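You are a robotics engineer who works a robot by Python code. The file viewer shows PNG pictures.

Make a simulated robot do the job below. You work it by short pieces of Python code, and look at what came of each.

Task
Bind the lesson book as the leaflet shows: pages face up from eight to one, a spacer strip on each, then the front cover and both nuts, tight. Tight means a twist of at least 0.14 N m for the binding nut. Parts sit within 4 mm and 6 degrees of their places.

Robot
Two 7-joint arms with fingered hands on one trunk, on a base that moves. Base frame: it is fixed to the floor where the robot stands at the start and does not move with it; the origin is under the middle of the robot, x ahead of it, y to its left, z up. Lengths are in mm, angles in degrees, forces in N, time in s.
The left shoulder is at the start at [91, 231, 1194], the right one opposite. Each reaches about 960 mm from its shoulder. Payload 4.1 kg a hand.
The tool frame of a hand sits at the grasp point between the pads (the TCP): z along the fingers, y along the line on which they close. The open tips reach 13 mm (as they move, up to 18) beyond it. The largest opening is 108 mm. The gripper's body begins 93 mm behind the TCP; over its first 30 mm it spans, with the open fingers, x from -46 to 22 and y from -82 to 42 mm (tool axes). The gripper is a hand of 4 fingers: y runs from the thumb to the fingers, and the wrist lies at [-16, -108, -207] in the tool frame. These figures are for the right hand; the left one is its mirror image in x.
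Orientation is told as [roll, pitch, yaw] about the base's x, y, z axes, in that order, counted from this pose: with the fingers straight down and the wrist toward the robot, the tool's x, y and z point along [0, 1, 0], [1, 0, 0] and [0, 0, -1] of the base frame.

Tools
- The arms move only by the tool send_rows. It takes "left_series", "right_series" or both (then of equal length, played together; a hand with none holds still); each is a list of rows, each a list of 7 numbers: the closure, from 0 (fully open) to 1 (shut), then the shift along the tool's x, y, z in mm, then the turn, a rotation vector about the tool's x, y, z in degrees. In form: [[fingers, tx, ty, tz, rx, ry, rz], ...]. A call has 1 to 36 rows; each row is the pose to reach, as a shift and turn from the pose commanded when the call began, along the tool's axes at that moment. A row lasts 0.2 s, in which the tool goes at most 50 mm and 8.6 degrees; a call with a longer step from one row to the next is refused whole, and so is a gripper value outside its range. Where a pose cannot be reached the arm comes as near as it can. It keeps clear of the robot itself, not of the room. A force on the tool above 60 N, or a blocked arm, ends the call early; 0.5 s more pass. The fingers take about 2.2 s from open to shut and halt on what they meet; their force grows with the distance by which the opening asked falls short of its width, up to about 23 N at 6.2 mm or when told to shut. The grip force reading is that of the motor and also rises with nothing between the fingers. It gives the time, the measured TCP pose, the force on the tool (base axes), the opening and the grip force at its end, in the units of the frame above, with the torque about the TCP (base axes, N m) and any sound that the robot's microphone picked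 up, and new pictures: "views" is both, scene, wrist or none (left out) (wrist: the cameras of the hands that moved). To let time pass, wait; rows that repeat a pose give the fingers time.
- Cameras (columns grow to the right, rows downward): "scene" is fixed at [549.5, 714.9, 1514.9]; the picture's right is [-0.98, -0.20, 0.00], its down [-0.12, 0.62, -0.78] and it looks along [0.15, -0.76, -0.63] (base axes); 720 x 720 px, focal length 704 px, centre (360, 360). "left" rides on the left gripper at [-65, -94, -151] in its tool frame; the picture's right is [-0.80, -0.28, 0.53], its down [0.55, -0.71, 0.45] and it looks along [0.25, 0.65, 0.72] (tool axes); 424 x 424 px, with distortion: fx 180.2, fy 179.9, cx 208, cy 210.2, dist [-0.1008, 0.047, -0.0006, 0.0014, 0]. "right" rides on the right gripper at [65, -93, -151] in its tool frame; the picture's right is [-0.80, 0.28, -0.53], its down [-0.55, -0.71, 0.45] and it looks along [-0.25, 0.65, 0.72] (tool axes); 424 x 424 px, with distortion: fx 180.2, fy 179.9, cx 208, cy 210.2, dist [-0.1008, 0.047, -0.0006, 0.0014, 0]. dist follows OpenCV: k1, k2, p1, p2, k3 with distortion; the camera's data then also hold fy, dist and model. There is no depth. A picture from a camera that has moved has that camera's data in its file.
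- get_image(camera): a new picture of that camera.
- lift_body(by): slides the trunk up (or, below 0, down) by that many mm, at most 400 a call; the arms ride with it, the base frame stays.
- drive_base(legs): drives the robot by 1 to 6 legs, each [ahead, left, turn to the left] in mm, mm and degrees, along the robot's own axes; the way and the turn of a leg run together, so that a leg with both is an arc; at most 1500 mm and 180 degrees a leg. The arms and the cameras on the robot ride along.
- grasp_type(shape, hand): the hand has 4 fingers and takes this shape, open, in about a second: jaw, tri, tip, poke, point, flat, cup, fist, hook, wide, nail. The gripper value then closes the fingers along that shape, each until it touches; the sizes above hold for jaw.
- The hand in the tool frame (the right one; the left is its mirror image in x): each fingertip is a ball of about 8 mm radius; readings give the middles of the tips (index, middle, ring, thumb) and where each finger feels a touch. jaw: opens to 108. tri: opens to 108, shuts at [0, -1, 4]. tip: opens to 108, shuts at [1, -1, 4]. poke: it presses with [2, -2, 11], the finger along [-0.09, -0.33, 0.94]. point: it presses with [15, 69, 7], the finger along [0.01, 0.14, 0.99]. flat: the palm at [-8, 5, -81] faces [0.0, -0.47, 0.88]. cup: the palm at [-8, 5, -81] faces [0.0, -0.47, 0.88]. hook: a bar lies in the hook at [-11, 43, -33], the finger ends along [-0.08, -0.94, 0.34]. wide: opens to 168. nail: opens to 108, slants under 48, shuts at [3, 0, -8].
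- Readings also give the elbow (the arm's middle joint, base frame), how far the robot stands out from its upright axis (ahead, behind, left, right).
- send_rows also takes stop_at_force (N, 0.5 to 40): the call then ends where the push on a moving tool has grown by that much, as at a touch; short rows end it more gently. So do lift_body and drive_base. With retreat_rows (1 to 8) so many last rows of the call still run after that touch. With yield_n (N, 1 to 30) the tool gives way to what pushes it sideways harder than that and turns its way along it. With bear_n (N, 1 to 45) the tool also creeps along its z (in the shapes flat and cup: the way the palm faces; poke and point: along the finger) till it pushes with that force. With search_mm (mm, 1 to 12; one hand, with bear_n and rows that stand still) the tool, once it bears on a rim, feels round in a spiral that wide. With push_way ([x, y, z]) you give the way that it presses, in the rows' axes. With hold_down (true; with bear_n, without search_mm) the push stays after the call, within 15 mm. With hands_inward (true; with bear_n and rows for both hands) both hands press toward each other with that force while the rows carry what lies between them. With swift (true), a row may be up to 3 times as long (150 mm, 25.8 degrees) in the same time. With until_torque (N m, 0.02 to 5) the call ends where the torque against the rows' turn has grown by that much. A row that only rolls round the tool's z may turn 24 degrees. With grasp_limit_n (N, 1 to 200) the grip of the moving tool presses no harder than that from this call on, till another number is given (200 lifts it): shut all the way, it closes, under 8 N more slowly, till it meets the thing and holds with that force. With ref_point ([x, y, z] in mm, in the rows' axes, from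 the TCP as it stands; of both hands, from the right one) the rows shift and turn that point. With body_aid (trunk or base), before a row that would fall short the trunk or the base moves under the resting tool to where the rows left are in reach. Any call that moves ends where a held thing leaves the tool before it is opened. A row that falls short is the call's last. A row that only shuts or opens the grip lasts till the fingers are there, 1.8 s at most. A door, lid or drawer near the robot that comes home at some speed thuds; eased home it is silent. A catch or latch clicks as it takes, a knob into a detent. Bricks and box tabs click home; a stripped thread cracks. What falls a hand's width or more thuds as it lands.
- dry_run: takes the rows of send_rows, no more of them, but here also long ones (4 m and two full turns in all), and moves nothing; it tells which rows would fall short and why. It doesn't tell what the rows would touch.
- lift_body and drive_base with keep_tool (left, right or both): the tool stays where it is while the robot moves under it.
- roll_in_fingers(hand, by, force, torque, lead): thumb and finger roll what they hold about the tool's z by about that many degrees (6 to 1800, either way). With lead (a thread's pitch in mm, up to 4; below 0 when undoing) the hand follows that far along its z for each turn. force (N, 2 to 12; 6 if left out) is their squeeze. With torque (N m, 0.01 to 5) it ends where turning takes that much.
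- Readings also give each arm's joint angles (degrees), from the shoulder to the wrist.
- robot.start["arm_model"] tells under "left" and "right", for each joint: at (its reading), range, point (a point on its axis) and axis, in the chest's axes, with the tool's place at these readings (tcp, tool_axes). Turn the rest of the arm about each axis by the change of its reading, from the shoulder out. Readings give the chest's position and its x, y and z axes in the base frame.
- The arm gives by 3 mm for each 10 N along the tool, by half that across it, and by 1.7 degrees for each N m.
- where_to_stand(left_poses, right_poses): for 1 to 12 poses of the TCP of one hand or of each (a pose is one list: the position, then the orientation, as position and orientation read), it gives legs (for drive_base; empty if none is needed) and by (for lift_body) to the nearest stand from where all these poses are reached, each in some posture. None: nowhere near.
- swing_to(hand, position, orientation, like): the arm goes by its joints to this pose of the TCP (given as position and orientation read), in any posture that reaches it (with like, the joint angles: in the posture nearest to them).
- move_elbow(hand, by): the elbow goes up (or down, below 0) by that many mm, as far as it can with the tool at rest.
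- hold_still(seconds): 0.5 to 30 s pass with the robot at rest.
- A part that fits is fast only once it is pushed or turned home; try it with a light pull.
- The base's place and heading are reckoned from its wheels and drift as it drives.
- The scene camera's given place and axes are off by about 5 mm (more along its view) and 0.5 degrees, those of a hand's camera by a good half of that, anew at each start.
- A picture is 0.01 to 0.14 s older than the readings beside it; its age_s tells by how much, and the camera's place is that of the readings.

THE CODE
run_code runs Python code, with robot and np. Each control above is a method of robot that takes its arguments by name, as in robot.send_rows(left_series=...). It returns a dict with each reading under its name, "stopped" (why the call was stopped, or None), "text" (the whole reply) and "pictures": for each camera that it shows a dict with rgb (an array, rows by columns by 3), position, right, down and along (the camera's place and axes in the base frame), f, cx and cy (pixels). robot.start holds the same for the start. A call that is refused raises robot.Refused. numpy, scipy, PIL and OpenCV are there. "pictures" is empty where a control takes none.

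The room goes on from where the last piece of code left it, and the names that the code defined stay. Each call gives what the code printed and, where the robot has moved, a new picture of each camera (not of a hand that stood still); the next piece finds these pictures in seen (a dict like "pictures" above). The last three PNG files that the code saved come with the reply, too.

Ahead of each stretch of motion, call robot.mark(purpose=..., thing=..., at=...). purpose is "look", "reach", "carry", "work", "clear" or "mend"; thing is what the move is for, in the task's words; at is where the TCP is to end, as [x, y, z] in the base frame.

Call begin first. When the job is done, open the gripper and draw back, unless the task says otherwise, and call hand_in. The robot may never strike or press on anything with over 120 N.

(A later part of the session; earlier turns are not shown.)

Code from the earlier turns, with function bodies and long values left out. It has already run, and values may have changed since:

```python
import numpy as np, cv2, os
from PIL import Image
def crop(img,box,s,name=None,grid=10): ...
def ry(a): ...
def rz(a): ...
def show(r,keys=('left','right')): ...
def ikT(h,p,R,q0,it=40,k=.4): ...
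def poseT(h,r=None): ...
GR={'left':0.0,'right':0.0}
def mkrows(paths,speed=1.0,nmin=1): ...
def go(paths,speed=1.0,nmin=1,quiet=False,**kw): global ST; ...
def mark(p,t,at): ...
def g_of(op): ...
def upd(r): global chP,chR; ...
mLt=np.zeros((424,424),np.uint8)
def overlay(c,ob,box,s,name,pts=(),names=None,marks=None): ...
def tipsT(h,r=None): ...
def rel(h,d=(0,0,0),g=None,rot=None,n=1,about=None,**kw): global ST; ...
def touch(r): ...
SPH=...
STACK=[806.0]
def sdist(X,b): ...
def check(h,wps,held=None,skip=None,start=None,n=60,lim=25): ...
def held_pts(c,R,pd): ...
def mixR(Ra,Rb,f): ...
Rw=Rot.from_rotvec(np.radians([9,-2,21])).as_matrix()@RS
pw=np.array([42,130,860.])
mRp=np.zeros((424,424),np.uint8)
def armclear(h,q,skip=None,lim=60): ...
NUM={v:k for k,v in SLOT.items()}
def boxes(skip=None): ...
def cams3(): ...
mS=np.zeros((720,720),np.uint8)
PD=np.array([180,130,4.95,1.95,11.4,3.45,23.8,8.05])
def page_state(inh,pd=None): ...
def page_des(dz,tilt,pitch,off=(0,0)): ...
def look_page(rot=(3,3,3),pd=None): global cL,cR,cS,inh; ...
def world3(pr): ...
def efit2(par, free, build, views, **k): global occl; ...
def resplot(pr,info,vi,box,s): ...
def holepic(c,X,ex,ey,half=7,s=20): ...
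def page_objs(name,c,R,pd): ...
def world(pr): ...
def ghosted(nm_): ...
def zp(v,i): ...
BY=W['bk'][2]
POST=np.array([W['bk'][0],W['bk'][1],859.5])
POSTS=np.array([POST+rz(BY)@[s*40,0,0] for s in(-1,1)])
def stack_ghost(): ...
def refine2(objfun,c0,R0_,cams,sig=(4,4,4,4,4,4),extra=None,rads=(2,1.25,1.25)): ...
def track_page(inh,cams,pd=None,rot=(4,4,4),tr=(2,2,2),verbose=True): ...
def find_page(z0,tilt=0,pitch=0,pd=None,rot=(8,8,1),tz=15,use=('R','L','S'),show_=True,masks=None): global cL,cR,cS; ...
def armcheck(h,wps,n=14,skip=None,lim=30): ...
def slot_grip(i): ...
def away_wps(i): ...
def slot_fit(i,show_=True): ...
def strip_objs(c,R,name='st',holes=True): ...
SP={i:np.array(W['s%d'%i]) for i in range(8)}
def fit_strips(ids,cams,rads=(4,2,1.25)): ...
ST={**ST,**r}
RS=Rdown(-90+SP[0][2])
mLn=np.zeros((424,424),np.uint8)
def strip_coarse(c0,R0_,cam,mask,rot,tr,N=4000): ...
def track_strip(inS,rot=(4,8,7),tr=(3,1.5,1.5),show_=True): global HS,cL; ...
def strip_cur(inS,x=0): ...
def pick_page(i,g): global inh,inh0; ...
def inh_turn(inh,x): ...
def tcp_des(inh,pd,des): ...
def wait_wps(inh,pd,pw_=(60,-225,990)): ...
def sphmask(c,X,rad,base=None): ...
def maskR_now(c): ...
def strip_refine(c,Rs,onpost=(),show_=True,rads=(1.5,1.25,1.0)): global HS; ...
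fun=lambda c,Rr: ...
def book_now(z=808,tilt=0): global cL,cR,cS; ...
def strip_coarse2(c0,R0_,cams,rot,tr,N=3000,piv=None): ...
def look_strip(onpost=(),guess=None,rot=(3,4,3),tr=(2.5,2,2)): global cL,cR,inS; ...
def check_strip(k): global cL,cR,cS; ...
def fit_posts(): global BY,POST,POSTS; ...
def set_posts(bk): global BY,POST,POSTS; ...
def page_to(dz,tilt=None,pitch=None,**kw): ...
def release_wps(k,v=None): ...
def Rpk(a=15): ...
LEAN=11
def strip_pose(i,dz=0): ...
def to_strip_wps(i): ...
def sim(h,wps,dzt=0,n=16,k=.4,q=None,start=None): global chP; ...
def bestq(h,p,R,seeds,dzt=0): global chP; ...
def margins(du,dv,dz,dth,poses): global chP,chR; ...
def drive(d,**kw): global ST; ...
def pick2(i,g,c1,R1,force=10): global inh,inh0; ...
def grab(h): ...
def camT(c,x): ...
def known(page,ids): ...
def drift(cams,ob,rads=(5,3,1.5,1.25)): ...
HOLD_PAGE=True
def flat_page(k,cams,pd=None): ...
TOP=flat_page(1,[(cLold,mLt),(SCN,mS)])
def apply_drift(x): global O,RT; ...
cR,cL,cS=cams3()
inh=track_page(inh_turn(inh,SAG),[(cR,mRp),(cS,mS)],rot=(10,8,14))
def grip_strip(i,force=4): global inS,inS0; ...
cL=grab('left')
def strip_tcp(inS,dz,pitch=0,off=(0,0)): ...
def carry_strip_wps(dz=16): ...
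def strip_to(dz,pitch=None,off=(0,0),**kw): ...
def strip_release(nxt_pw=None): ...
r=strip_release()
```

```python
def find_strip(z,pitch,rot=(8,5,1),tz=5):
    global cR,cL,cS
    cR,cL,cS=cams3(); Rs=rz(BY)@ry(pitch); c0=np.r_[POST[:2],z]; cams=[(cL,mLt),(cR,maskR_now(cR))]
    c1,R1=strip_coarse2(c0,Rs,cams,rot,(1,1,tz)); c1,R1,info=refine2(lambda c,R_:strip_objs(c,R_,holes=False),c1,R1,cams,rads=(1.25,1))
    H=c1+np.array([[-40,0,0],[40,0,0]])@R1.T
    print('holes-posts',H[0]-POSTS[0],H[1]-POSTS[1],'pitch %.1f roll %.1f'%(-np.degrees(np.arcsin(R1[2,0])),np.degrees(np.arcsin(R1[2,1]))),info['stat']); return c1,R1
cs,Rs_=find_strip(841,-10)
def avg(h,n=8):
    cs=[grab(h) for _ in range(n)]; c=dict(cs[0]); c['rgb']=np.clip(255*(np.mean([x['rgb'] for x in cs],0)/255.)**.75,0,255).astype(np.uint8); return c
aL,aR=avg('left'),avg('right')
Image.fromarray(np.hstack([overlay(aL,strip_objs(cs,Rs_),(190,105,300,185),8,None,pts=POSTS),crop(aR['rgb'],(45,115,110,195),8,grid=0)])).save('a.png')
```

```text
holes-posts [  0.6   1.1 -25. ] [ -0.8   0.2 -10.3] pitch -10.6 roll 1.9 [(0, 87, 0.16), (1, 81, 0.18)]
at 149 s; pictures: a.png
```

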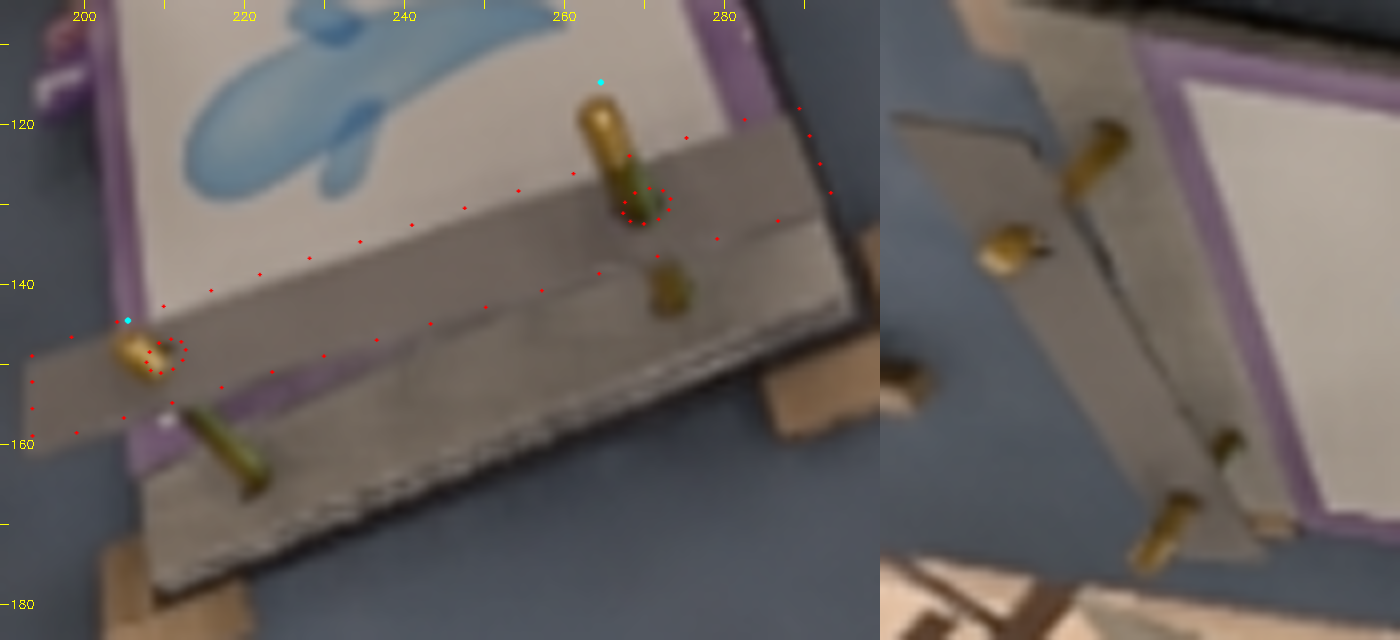

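```python
p,R=poseT('left'); Rq=rz(BY)@ry(3)@RS; g=g_of(11); t=np.array([POSTS[1][0]-8,POSTS[1][1],866.])
w=[(np.array([36,55,874.]),mixR(R,Rq,.7),g),(t+[0,8,6],Rq,g),(t,Rq,g)]
check('left',w); armcheck('left',w)
mark('mend','spacer strip',t+[0,0,-26])
r=go({'left':w},speed=.45); print(r['left_fingertips'])
cR,cL=grab('right'),grab('left')
Image.fromarray(np.hstack([overlay(cL,strip_objs(cs,Rs_),(160,190,300,290),6,None,pts=POSTS),overlay(cR,strip_objs(cs,Rs_),(30,115,105,190),8,None,pts=np.vstack([POSTS,tipsT('left')[[0,3]]]))])).save('a.png')
```

```text
clear: {('hand', 'postF'): (-5.9, np.float64(1.0), 1)}
arm: {} end q [ 58.  27. -67.  97.  87. -62. -38.]
t 150.9 stopped: None
left T [ 29.    1.5 865.5] ori [-3.0, 0.6, -109.4] F [-0.3, -0.1, 0.5] M [0.0, -0.02, 0.03] open 10.3 gf 0.0 q [58.6, 27.4, -68.0, 97.9, 87.1, -61.9, -36.9]
[[-1.8, 14.3, -6.7], [9.0, -3.7, -50.8], [26.7, -8.1, -60.0], [-1.4, -13.7, -7.5]]
at 151 s; pictures: scene, left, a.png
```

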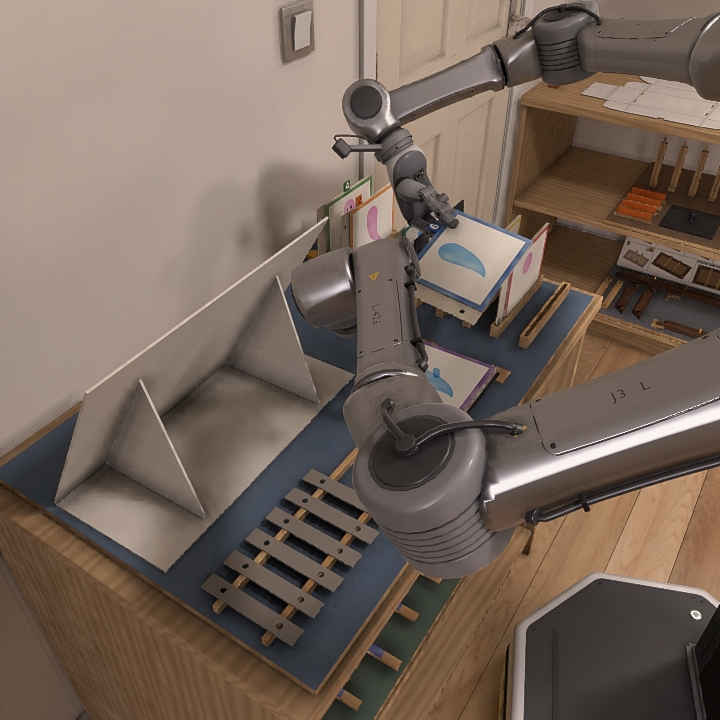

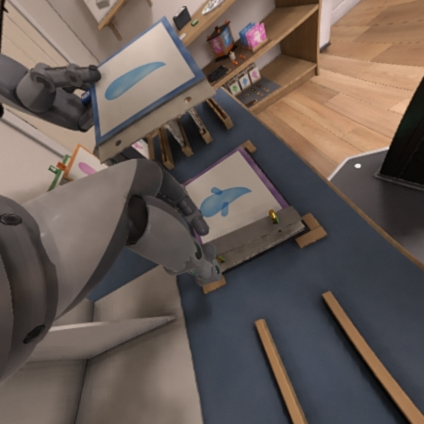

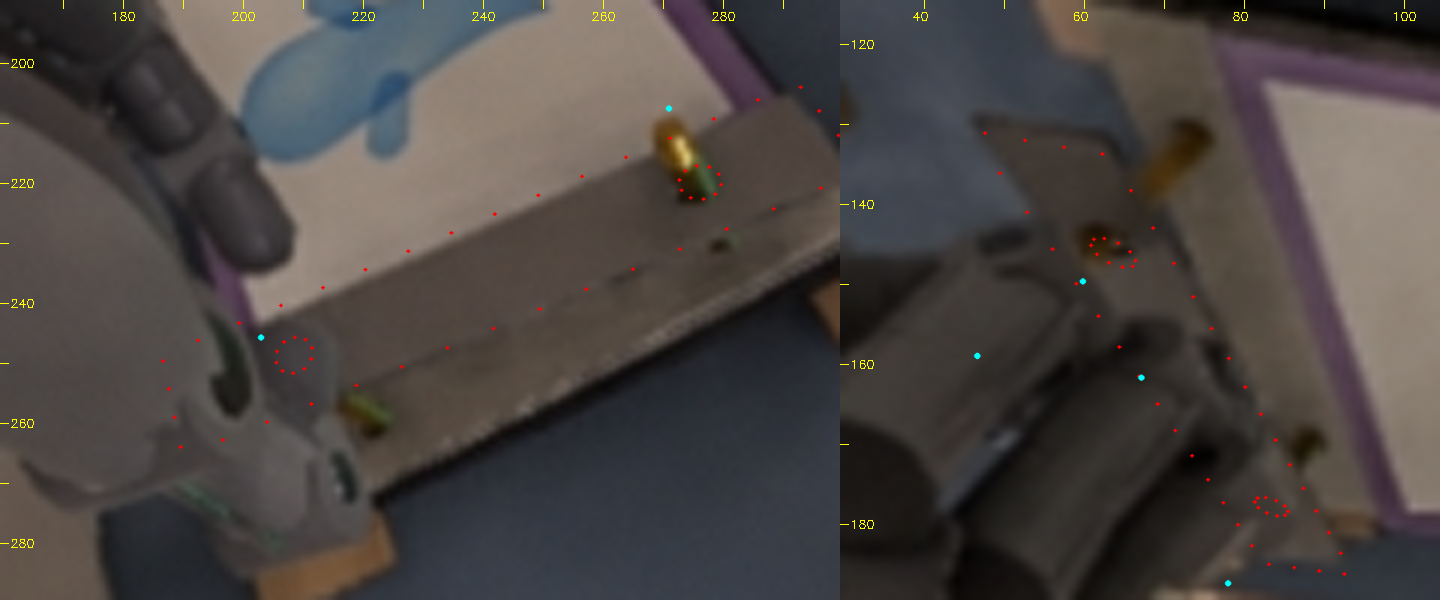

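```python
r=rel('left',(.8,-1.2,-25),n=8,stop_at_force=6); print(r['left_touch'])
cR,cL=grab('right'),grab('left')
Image.fromarray(np.hstack([crop(cL['rgb'],(160,190,300,290),6,grid=0),crop(cR['rgb'],(30,115,105,190),8,grid=0)])).save('a.png')
```

```text
t 153.0 stopped: None
left T [ 30.4  -0.3 841. ] ori [-3.0, 0.5, -109.4] F [0.2, -0.8, 0.5] M [0.0, -0.03, 0.01] open 10.3 gf 0.0 q [57.0, 26.1, -69.0, 95.3, 86.0, -60.7, -38.9]
Traceback (most recent call last):
  File "code126", line 1, in <module>
    r=rel('left',(.8,-1.2,-25),n=8,stop_at_force=6); print(r['left_touch'])
                                                           ~^^^^^^^^^^^^^^
KeyError: 'left_touch'
at 153 s; pictures: scene, left
```

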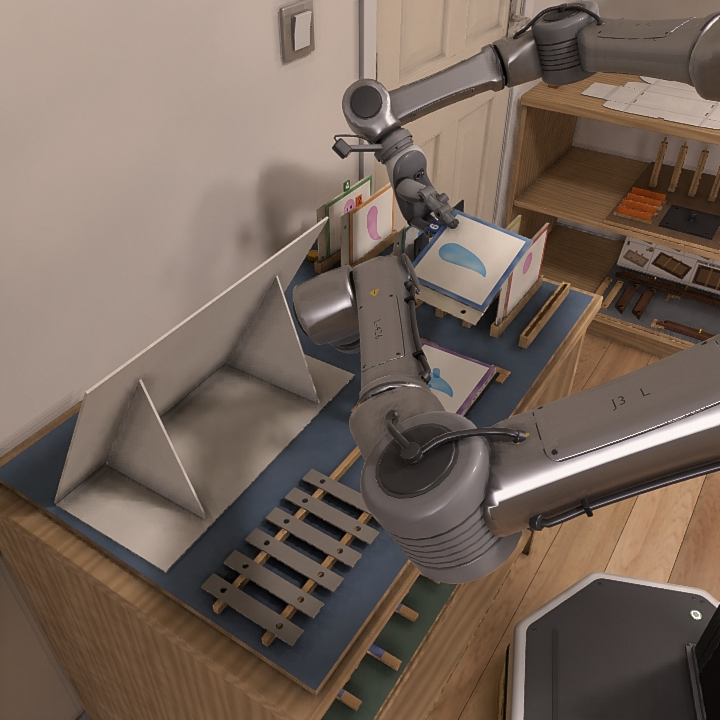

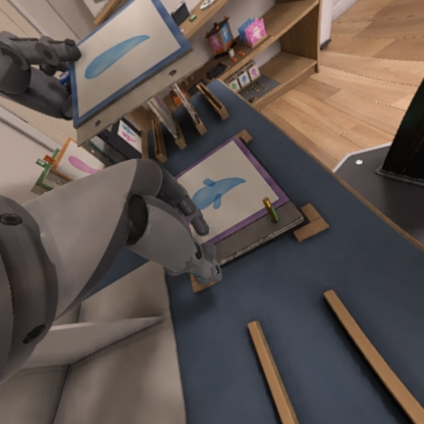

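```python
p,R=poseT('left'); g=g_of(28); t=np.array(pw,float)
mark('clear','spacer strip',t)
r=go({'left':[(p+[-1,0,22],R,GR['left']),(p+[2,40,36],mixR(R,Rw,.25),g_of(18)),(t,Rw,g)]},speed=.55)
check_strip(1); STACK[0]=816
bk=fit_posts()
```

```text
t 155.1 stopped: None
left T [ 43.7 130.  859.8] ori [3.7, 8.4, -90.2] F [-1.1, 0.1, -0.5] M [0.01, 0.0, -0.01] open 27.4 gf 0.0 q [54.4, 39.8, -67.5, 104.4, 71.5, -59.0, -21.8]
strip centre [ -2.1  -0.9 814.2] ends z 814.1 814.2 [(0, 87, 0.13), (1, 93, 0.23)]
posts [-2.61, -0.21, 1.17] [0.2, 0.27, 0.23] was [-2.42, -0.19, 0.32] [(0, 84, 0.17), (1, 84, 0.19)]
at 155 s; pictures: scene, left, a.png
```

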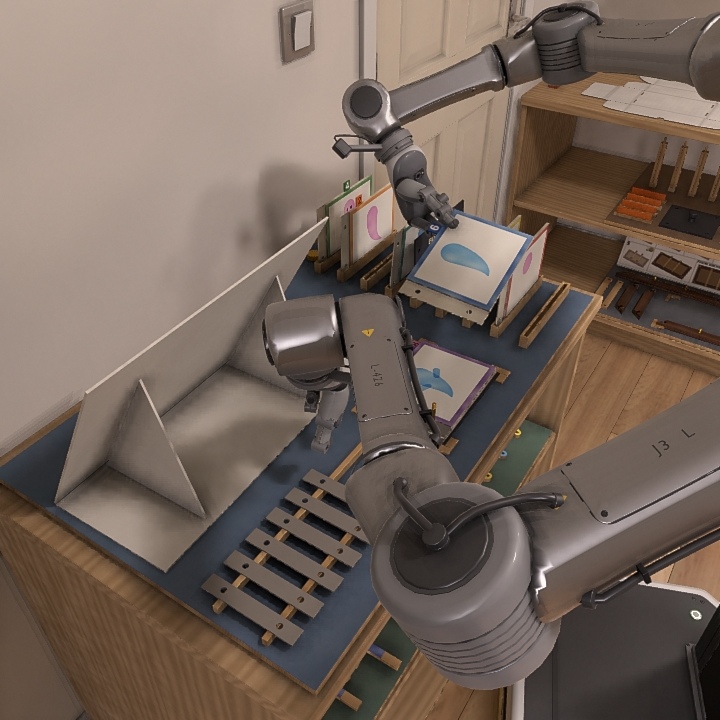

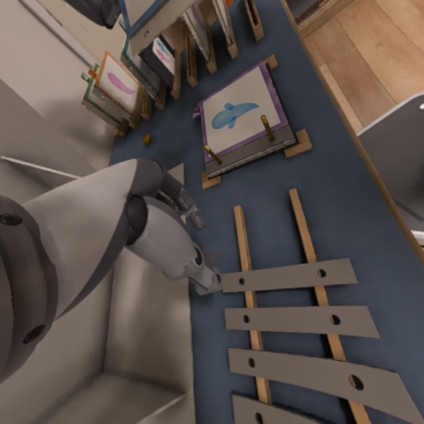

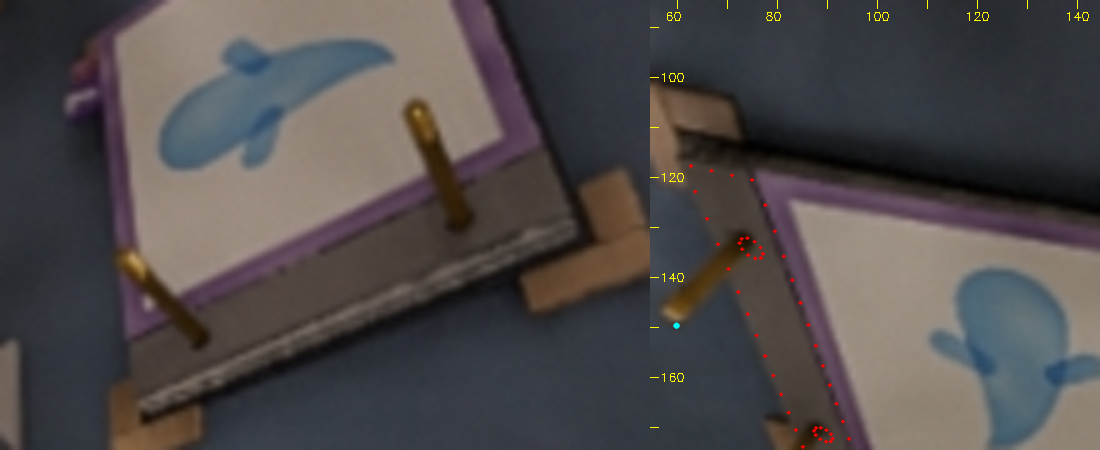

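```python
set_posts([-2.45,-.3,1.05])
inh=track_page(inh,[(cR,mRp),(cS,mS)],rot=(6,6,4)); page_state(inh)
def approach_wps(pd=None,dz=11,tilt=15,pitch=-4):
    pd=PD if pd is None else pd
    p,R=poseT('right'); t,Rt=tcp_des(inh,pd,page_des(dz,tilt,pitch))
    return [(t+[2,-22,42],mixR(R,Rt,.8),1.),(t,Rt,1.)]
for pit in(-6,-4,-2):
    w=approach_wps(pitch=pit); check('right',w,held_pts(*inh,PD)); armcheck('right',w)
q0=np.array(ST['right_joint angles'],float)
def lowtab(dzs=(-12,-22,-32),tps=((15,-4),(17,-4),(13,-4),(15,-2)),pd=None):
  pd=PD if pd is None else pd
  for dz in dzs:
   for tilt,pitch in tps:
    p,R=tcp_des(inh,pd,page_des(dz,tilt,pitch)); q,e,mg=ikT('right',p,R,np.array([45,54,-64,70,-62,84,-114.]),it=20,k=0)
    X=p+SPH[:,:3]@R.T; hb={k:round(float((sdist(X,b)-SPH[:,3]).min())) for k,b in boxes().items() if (sdist(X,b)-SPH[:,3]).min()<25}
    print(dz,tilt,pitch,p.round(),q.round(),armclear('right',q,lim=25),hb)
lowtab()
```

```text
turn in hand [ 4.3 -0.4  7.3] grip on page [56.4 50.7  2.2] [(0, 172, 0.19), (1, 130, 0.14)]
holes-posts N [  5.7 -94.2  95.1] F [  5.3 -91.3 101.7] tilt 16.7 pitch -4.7 yaw 3.1
clear: {('hand', 'pg4'): (18.9, np.float64(0.42), 7), ('held', 'postN'): (8.8, np.float64(1.0), 1), ('held', 'postF'): (14.9, np.float64(1.0), 5)}
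arm: {} end q [  53.   51.  -73.   65.  -61.   95. -112.]
clear: {('hand', 'pg4'): (16.8, np.float64(0.42), 7), ('held', 'postN'): (9.4, np.float64(1.0), 1), ('held', 'postF'): (13.7, np.float64(1.0), 5)}
arm: {} end q [  53.   50.  -73.   63.  -60.   97. -113.]
clear: {('hand', 'pg4'): (14.8, np.float64(0.42), 7), ('held', 'postN'): (10.2, np.float64(1.0), 1), ('held', 'postF'): (12.6, np.float64(1.0), 5)}
arm: {'pg7': (21, 1.0, 6)} end q [  53.   49.  -73.   60.  -59.   98. -114.]
-12 15 -4 [  51. -131.  886.] [  50.   47.  -71.   59.  -63.   97. -115.] {'pg7': (13, 6)} {}
-12 17 -4 [  51. -129.  890.] [  51.   48.  -71.   60.  -63.   98. -112.] {'pg7': (19, 6)} {}
-12 13 -4 [  51. -132.  881.] [  50.   47.  -70.   58.  -62.   97. -117.] {'pg5': (21, 5), 'pg7': (7, 6)} {}
-12 15 -2 [  52. -131.  884.] [  51.   46.  -71.   56.  -62.   99. -116.] {'pg5': (23, 5), 'pg7': (4, 6)} {}
-22 15 -4 [  51. -131.  876.] [  50.   46.  -71.   58.  -63.   97. -116.] {'pg5': (20, 5), 'pg7': (7, 6)} {}
-22 17 -4 [  51. -129.  880.] [  51.   47.  -71.   59.  -63.   97. -113.] {'pg7': (13, 6)} {}
-22 13 -4 [  51. -132.  871.] [  49.   46.  -70.   57.  -63.   97. -118.] {'pg5': (14, 5), 'pg7': (2, 6), 'tab7': (25, 6)} {'table': 25, 'stack': 24}
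-22 15 -2 [  52. -131.  874.] [  50.   45.  -71.   55.  -62.   99. -117.] {'pg5': (17, 5), 'pg7': (-1, 6)} {}
-32 15 -4 [  51. -131.  866.] [  50.   46.  -71.   56.  -63.   97. -117.] {'pg5': (13, 5), 'pg7': (2, 6)} {'table': 20, 'stack': 20}
-32 17 -4 [  51. -129.  870.] [  51.   46.  -72.   57.  -64.   97. -114.] {'pg5': (19, 5), 'pg7': (7, 6)} {'table': 25, 'stack': 24}
-32 13 -4 [  51. -132.  861.] [  49.   45.  -71.   55.  -63.   96. -119.] {'pg5': (8, 5), 'pg7': (-2, 6), 'tab7': (24, 6)} {'table': 15, 'stack': 16}
-32 15 -2 [  52. -131.  864.] [  50.   44.  -72.   53.  -62.   99. -118.] {'pg5': (9, 4), 'pg7': (-4, 6)} {'table': 16, 'stack': 18}
at 155 s; pictures: none, as the robot has not moved
```

```python
w=approach_wps(dz=11,tilt=15,pitch=-6)
mark('carry','page 6',w[-1][0])
r=go({'right':w},speed=.45); upd(r); print(armclear('right',r['right_joint angles'],lim=30))
look_page()
```

```text
t 157.2 stopped: None
right T [  47.4 -128.9  911.7] ori [-65.3, 75.8, -109.2] F [-0.7, -0.3, -1.0] M [-0.02, -0.01, 0.02] open 1.4 gf 10.5 q [52.3, 51.2, -71.5, 66.6, -61.2, 94.7, -111.0]
{}
turn in hand [4.1 0.1 4.6] grip on page [55.9 49.9  2.6] [(0, 133, 0.23), (1, 174, 0.16), (2, 77, 0.14)]
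holes-posts N [4.6 5.4 9.4] F [ 4.1  2.  18.5] tilt 13.9 pitch -6.5 yaw -1.4
at 157 s; pictures: scene, right, a.png
```

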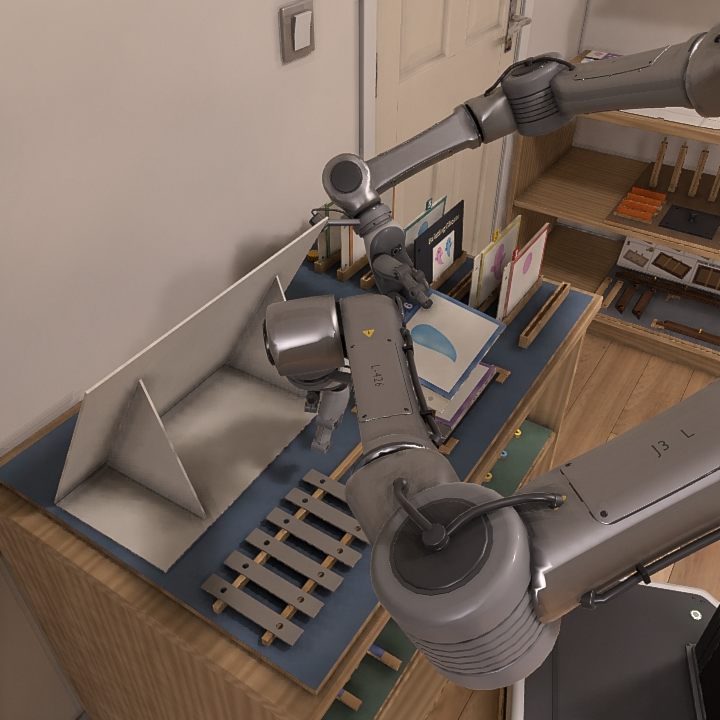

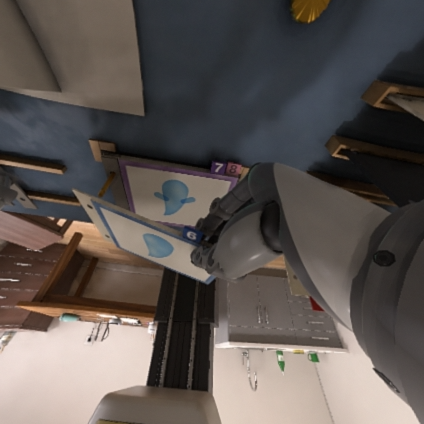

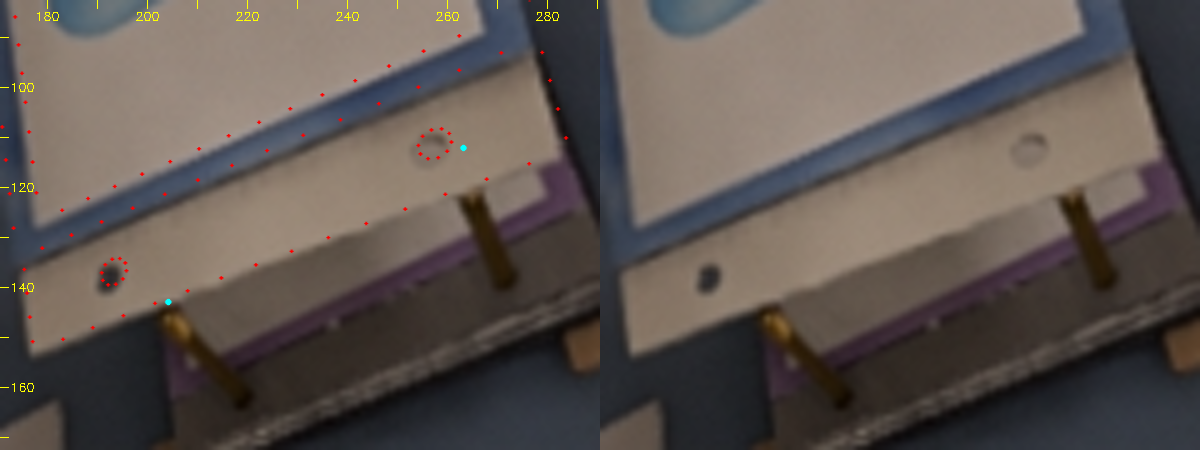

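```python
r=page_to(7,15,-6); look_page()
```

```text
t 158.3 stopped: None
right T [  50.1 -130.   906.2] ori [-68.0, 74.9, -109.7] F [0.1, 0.1, -0.9] M [-0.03, -0.03, -0.01] open 1.3 gf 10.3 q [53.3, 49.5, -72.6, 63.9, -61.9, 96.8, -112.8]
{}
turn in hand [4.2 0.1 4.6] grip on page [55.8 50.6  2.3] [(0, 131, 0.24), (1, 168, 0.14), (2, 84, 0.11)]
holes-posts N [1.4 0.4 2.9] F [ 1.  -0.  11.3] tilt 14.8 pitch -6.0 yaw 0.7
at 158 s; pictures: scene, right, a.png
```

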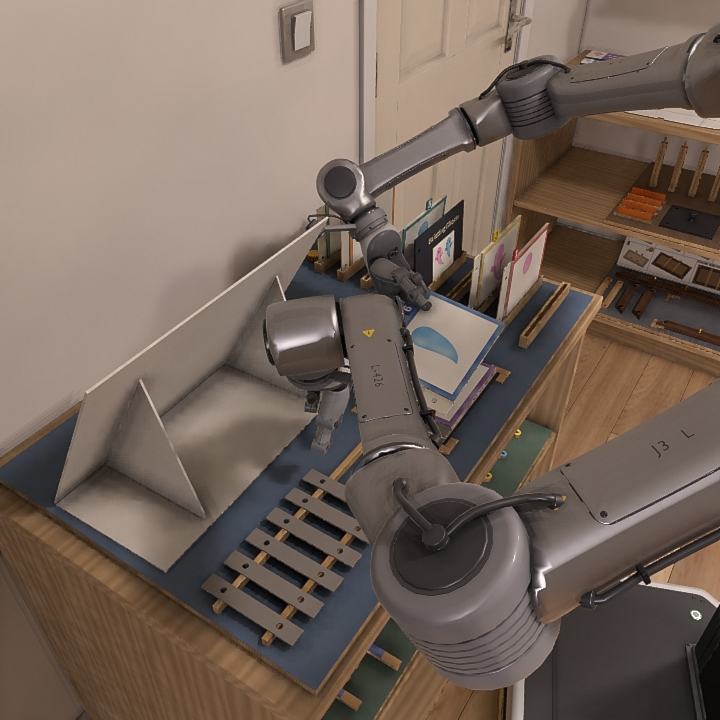

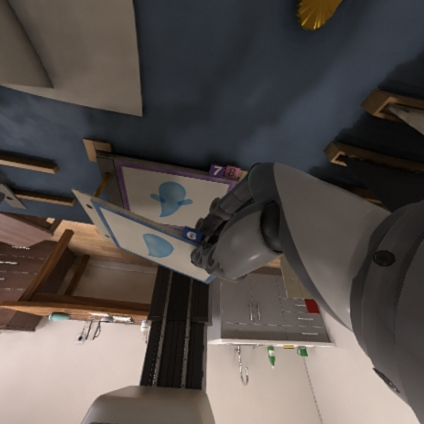

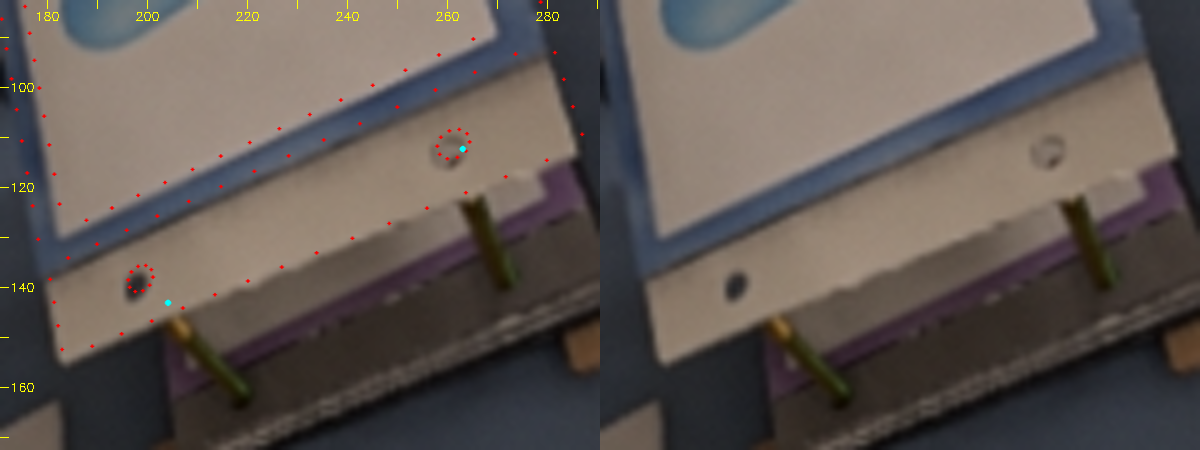

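```python
def path(h,ds,g=None,**kw):
    global ST
    p,R=poseT(h); g=GR[h] if g is None else g
    rows=[[float(g)]+list(map(float,R.T@np.array(d,float)))+[0,0,0] for d in ds]
    r=robot.send_rows(**{h+'_series':rows},**kw); ST={**ST,**r}; GR[h]=g; show(r,(h,)); return r
def thread(h,dx,dy,dz,n=6,**kw): return path(h,[(dx,dy,-1.)]+[(dx,dy,-1+(dz+1)*(i+1)/n) for i in range(n)],**kw)
r=thread('right',-1.3,-.2,-17); look_page(rot=(5,5,3))
```

```text
t 160.2 stopped: None
right T [  49.8 -131.4  888.8] ori [-68.0, 74.9, -109.7] F [0.5, 0.5, -1.2] M [-0.05, -0.02, 0.01] open 1.3 gf 10.3 q [52.4, 48.3, -73.1, 61.7, -62.7, 96.2, -114.4]
turn in hand [4.  0.5 4.3] grip on page [56.2 50.8  2.5] [(0, 134, 0.21), (1, 178, 0.12), (2, 88, 0.1)]
holes-posts N [  1.4  -0.  -13.7] F [ 1.  -0.8 -5.5] tilt 14.4 pitch -5.9 yaw 0.4
at 160 s; pictures: scene, right, a.png
```

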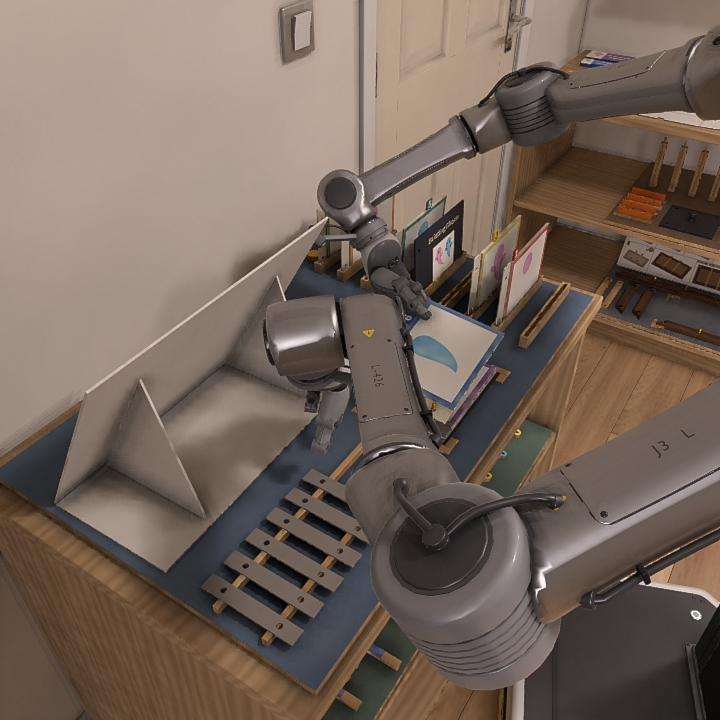

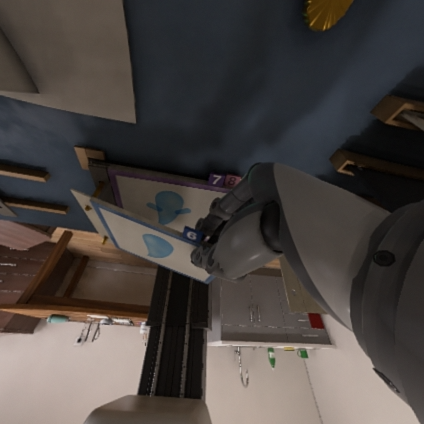

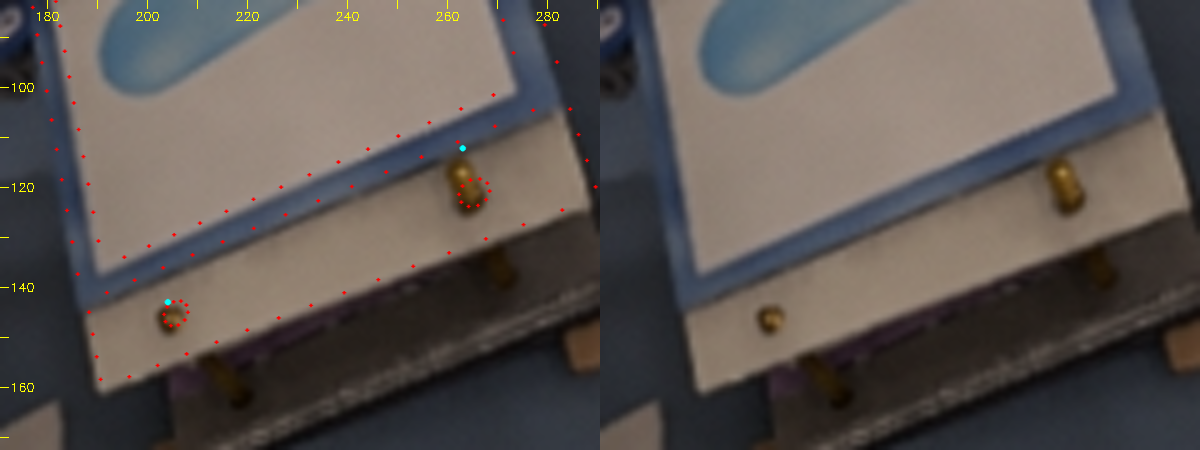

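```python
r=thread('right',-.8,.3,-19,n=5,stop_at_force=5); upd(r); print(armclear('right',r['right_joint angles'],lim=30)); look_page(rot=(5,6,3))
```

```text
t 161.9 stopped: None
right T [  47.9 -130.4  869.8] ori [-68.1, 74.9, -109.8] F [0.4, 0.2, -1.1] M [-0.04, -0.01, 0.02] open 1.4 gf 10.0 q [51.5, 46.7, -73.6, 59.2, -63.4, 95.5, -116.2]
{'pg5': (21, 5), 'pg7': (16, 6)}
turn in hand [4.4 0.2 4.4] grip on page [55.7 49.7  2.7] [(0, 120, 0.17), (1, 182, 0.11), (2, 85, 0.13)]
holes-posts N [  0.5   0.  -34. ] F [  0.1  -0.6 -25.2] tilt 14.7 pitch -6.3 yaw 0.6
at 162 s; pictures: scene, right, a.png
```

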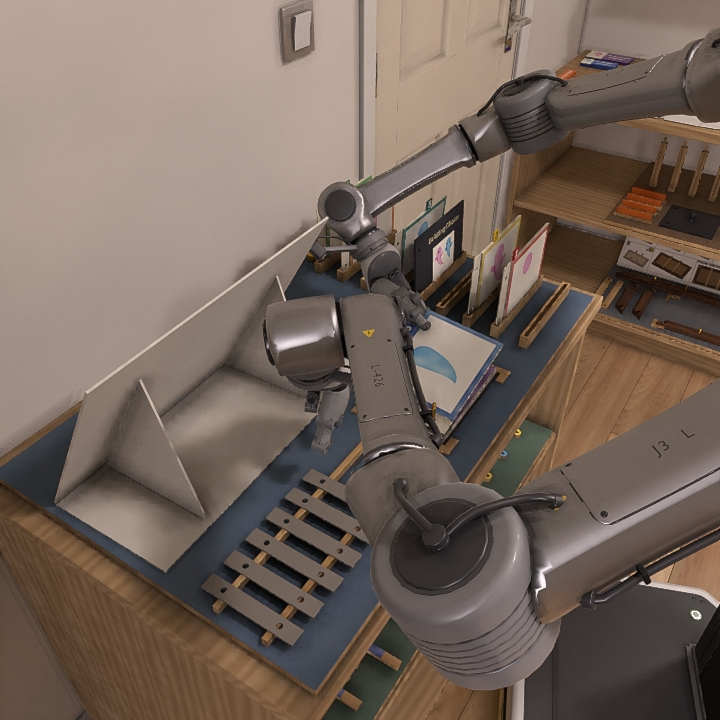

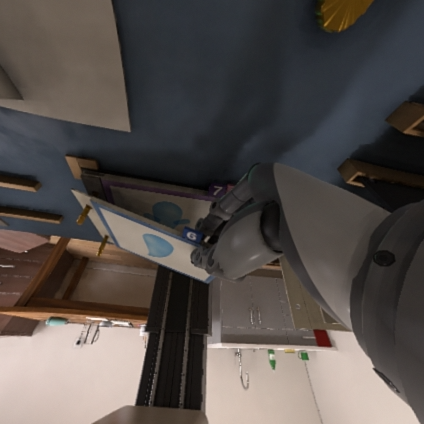

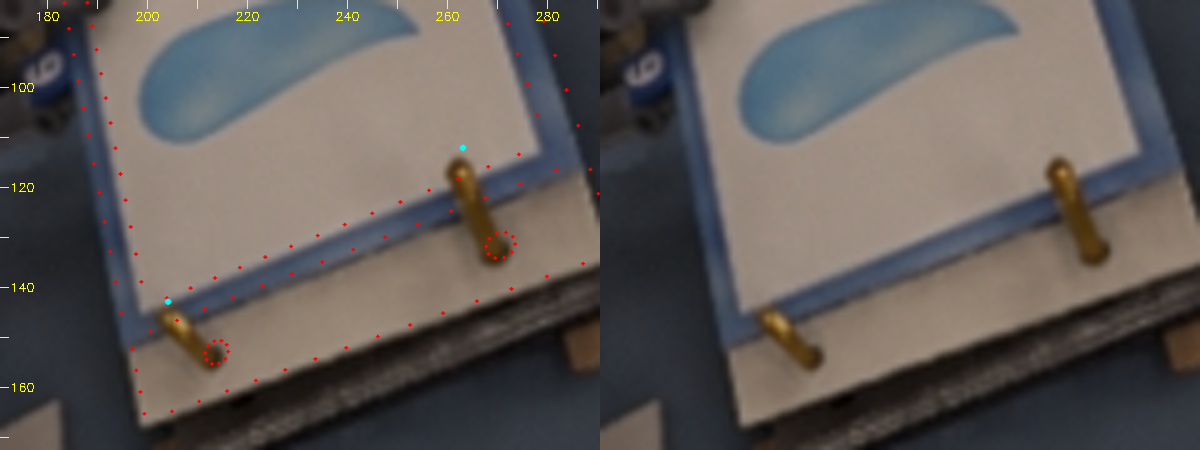

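```python
def release_page(k,name,pd=None,z=None):
    global HOLD_PAGE,TOP
    w=release_wps(k if z is None else (z-843)/5); check('right',w); armcheck('right',w)
    mark('carry',name,w[-1][0]); GR['right']=g_of(15)
    r=go({'right':w},speed=.4); touch(r); upd(r); HOLD_PAGE=False
    TOP=find_page(806.7+5*k,0,0,pd=pd,rot=(6,4,1),tz=8,use=('L','S')); STACK[0]=811+5*k
    return r
r=release_page(2,'page 6',z=850)
```

```text
clear: {('hand', 'stack'): (12.8, np.float64(0.76), 0), ('hand', 'board'): (18.6, np.float64(0.83), 16), ('hand', 'table'): (16.7, np.float64(0.78), 4)}
arm: {'pg5': (21, 0.0, 5), 'pg7': (12, 0.0, 6)} end q [  56.   48.  -75.   58.  -75.   87. -119.]
t 164.8 stopped: None
right T [ 103.6 -141.   847.9] ori [-22.9, 64.0, -62.8] F [-0.2, -0.1, 0.7] M [-0.01, 0.0, -0.01] open 19.1 gf 0.1 q [56.0, 48.3, -74.7, 59.8, -75.2, 87.1, -118.2]
holes [-41.2  -0.6 817.3] [ 38.8   1.6 817.3] tilt -0.1 pitch -0.0 corners z [np.float64(816.3), np.float64(816.3), np.float64(815.9), np.float64(816.0)] [(0, 182, 0.18), (1, 71, 0.11)]
at 165 s; pictures: scene, right, a.png
```

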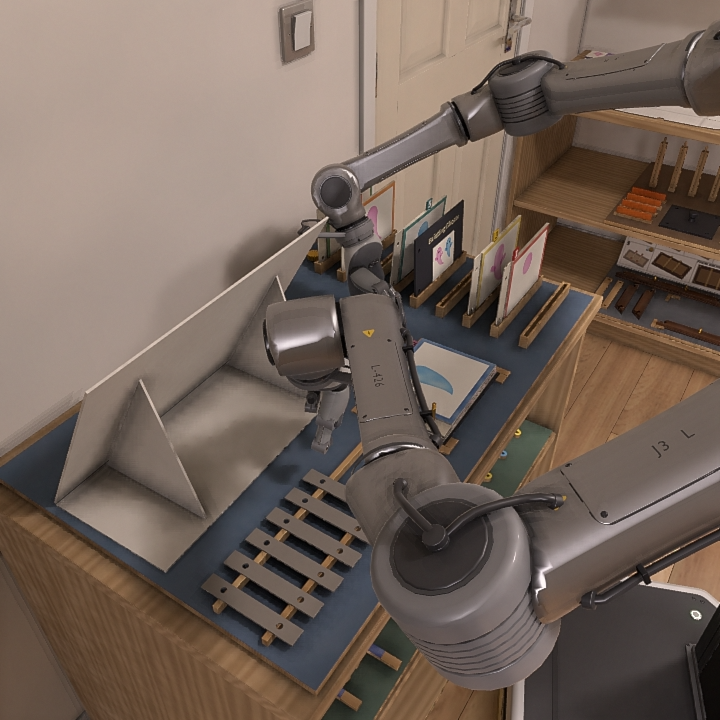

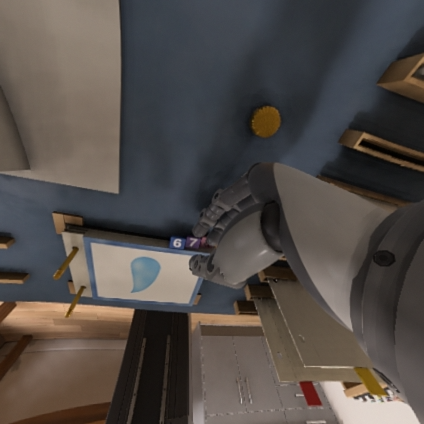

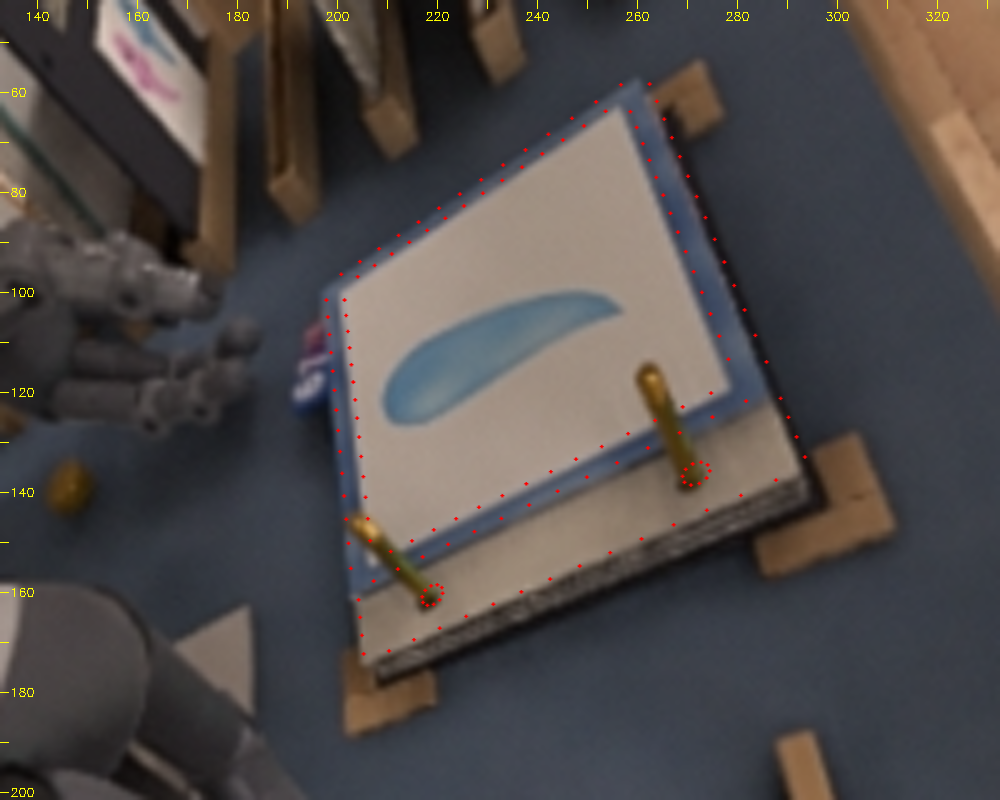

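```python
def strip_pose(i,dz=0):
    R=rz(SP[i][2])@ry(LEAN)@RS; return np.array([SP[i][0]-4.0,SP[i][1]-2.5,813.0+dz]),R
def both_out(slot,si,run=True):
    fit_strips([si]+([si+1] if si<7 else []),[(cL,mLt)])
    wR=away_wps(slot); wL=to_strip_wps(si)
    check('right',wR); armcheck('right',wR); check('left',wL); armcheck('left',wL)
    rows=mkrows({'right':wR,'left':wL},.85); t=robot.dry_run(**rows)['text'][:200]; print(t)
    if run and t.startswith('every'):
        mark('reach','page %s'%NUM[slot] if slot!=4 else 'front cover',wR[-1][0]); r=go({'right':wR,'left':wL},speed=.85); upd(r); return r
both_out(5,2,run=False)
```

```text
{2: array([-11.2, 171.5,   0.3]), 3: array([-11.6, 209.4,   0.2])} [(0, 67, 0.08)]
clear: {('hand', 'table'): (19.8, np.float64(0.0), 4), ('hand', 'board'): (22.1, np.float64(0.0), 16), ('hand', 'pg5'): (-7.6, np.float64(1.0), 1), ('hand', 'tab5'): (8.5, np.float64(1.0), 0)}
arm: {} end q [  39.  101.  -70.  102. -108.   20. -122.]
clear: {('hand', 'table'): (11.8, np.float64(1.0), 1)}
arm: {} end q [ 53.  40. -64.  91. 102. -71. -57.]
every row is in reach
left fingertips at the last pose, as now bent (base frame): [[676.0, 122.0, 838.0], [702.0, 139.0, 878.0], [722.0, 135.0, 883.0], [692.0, 162.0, 838.0]]
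right fingertips at the l
at 165 s; pictures: scene
```

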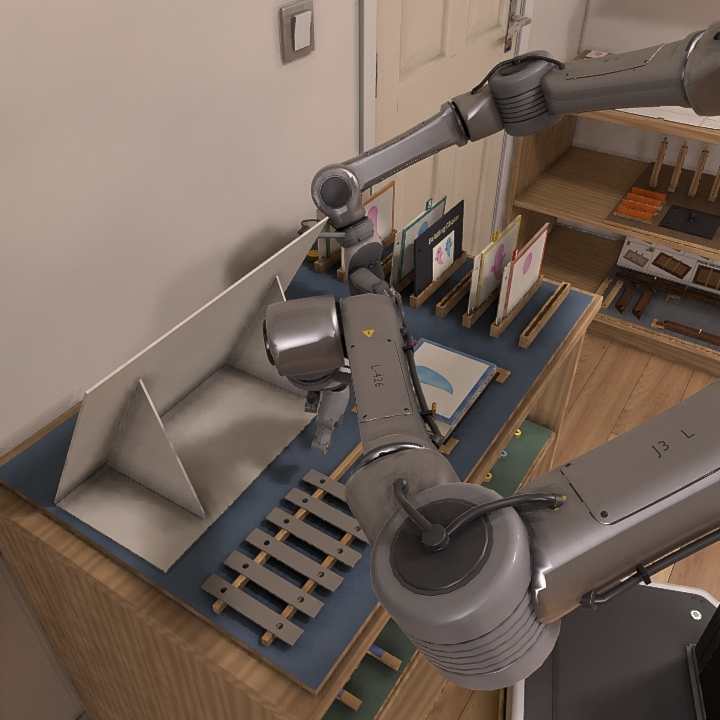

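```python
r=both_out(5,2)
c1,R1,gp=slot_fit(5)
cL=grab('left'); ob=fit_strips([2,3],[(cL,mLn)]); overlay(cL,ob,(140,190,310,330),5,'a.png',pts=tipsT('left')[[0,3]]);
```

```text
{2: array([-11.2, 171.5,   0.3]), 3: array([-11.6, 209.4,   0.2])} [(0, 67, 0.08)]
clear: {('hand', 'table'): (19.8, np.float64(0.0), 4), ('hand', 'board'): (22.1, np.float64(0.0), 16), ('hand', 'pg5'): (-7.6, np.float64(1.0), 1), ('hand', 'tab5'): (8.5, np.float64(1.0), 0)}
arm: {} end q [  39.  101.  -70.  102. -108.   20. -122.]
clear: {('hand', 'table'): (11.8, np.float64(1.0), 1)}
arm: {} end q [ 53.  40. -64.  91. 102. -71. -57.]
every row is in reach
left fingertips at the last pose, as now bent (base frame): [[676.0, 122.0, 838.0], [702.0, 139.0, 878.0], [722.0, 135.0, 883.0], [692.0, 162.0, 838.0]]
right fingertips at the l
t 168.4 stopped: None
right T [ 191.6 -414.3  941.7] ori [15.0, -0.1, -21.4] F [-0.8, 0.5, 0.4] M [-0.01, -0.04, -0.01] open 27.7 gf 0.1 q [38.7, 101.2, -68.6, 102.8, -109.1, 20.4, -121.1]
left T [-15.4 167.6 828.9] ori [-11.1, 0.4, -109.1] F [-0.5, 0.2, 0.1] M [0.02, -0.01, 0.0] open 26.1 gf 0.0 q [53.2, 40.9, -63.8, 91.8, 102.2, -70.7, -55.9]
grip point [ 192.5 -407.5  918.5] [(0, 93, 0.57)]
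{2: array([-12.9, 171.1,   0.8]), 3: array([-13.1, 209.1,   0.4])} [(0, 48, 0.13)]
at 168 s; pictures: scene, right, left, b.png, a.png
```

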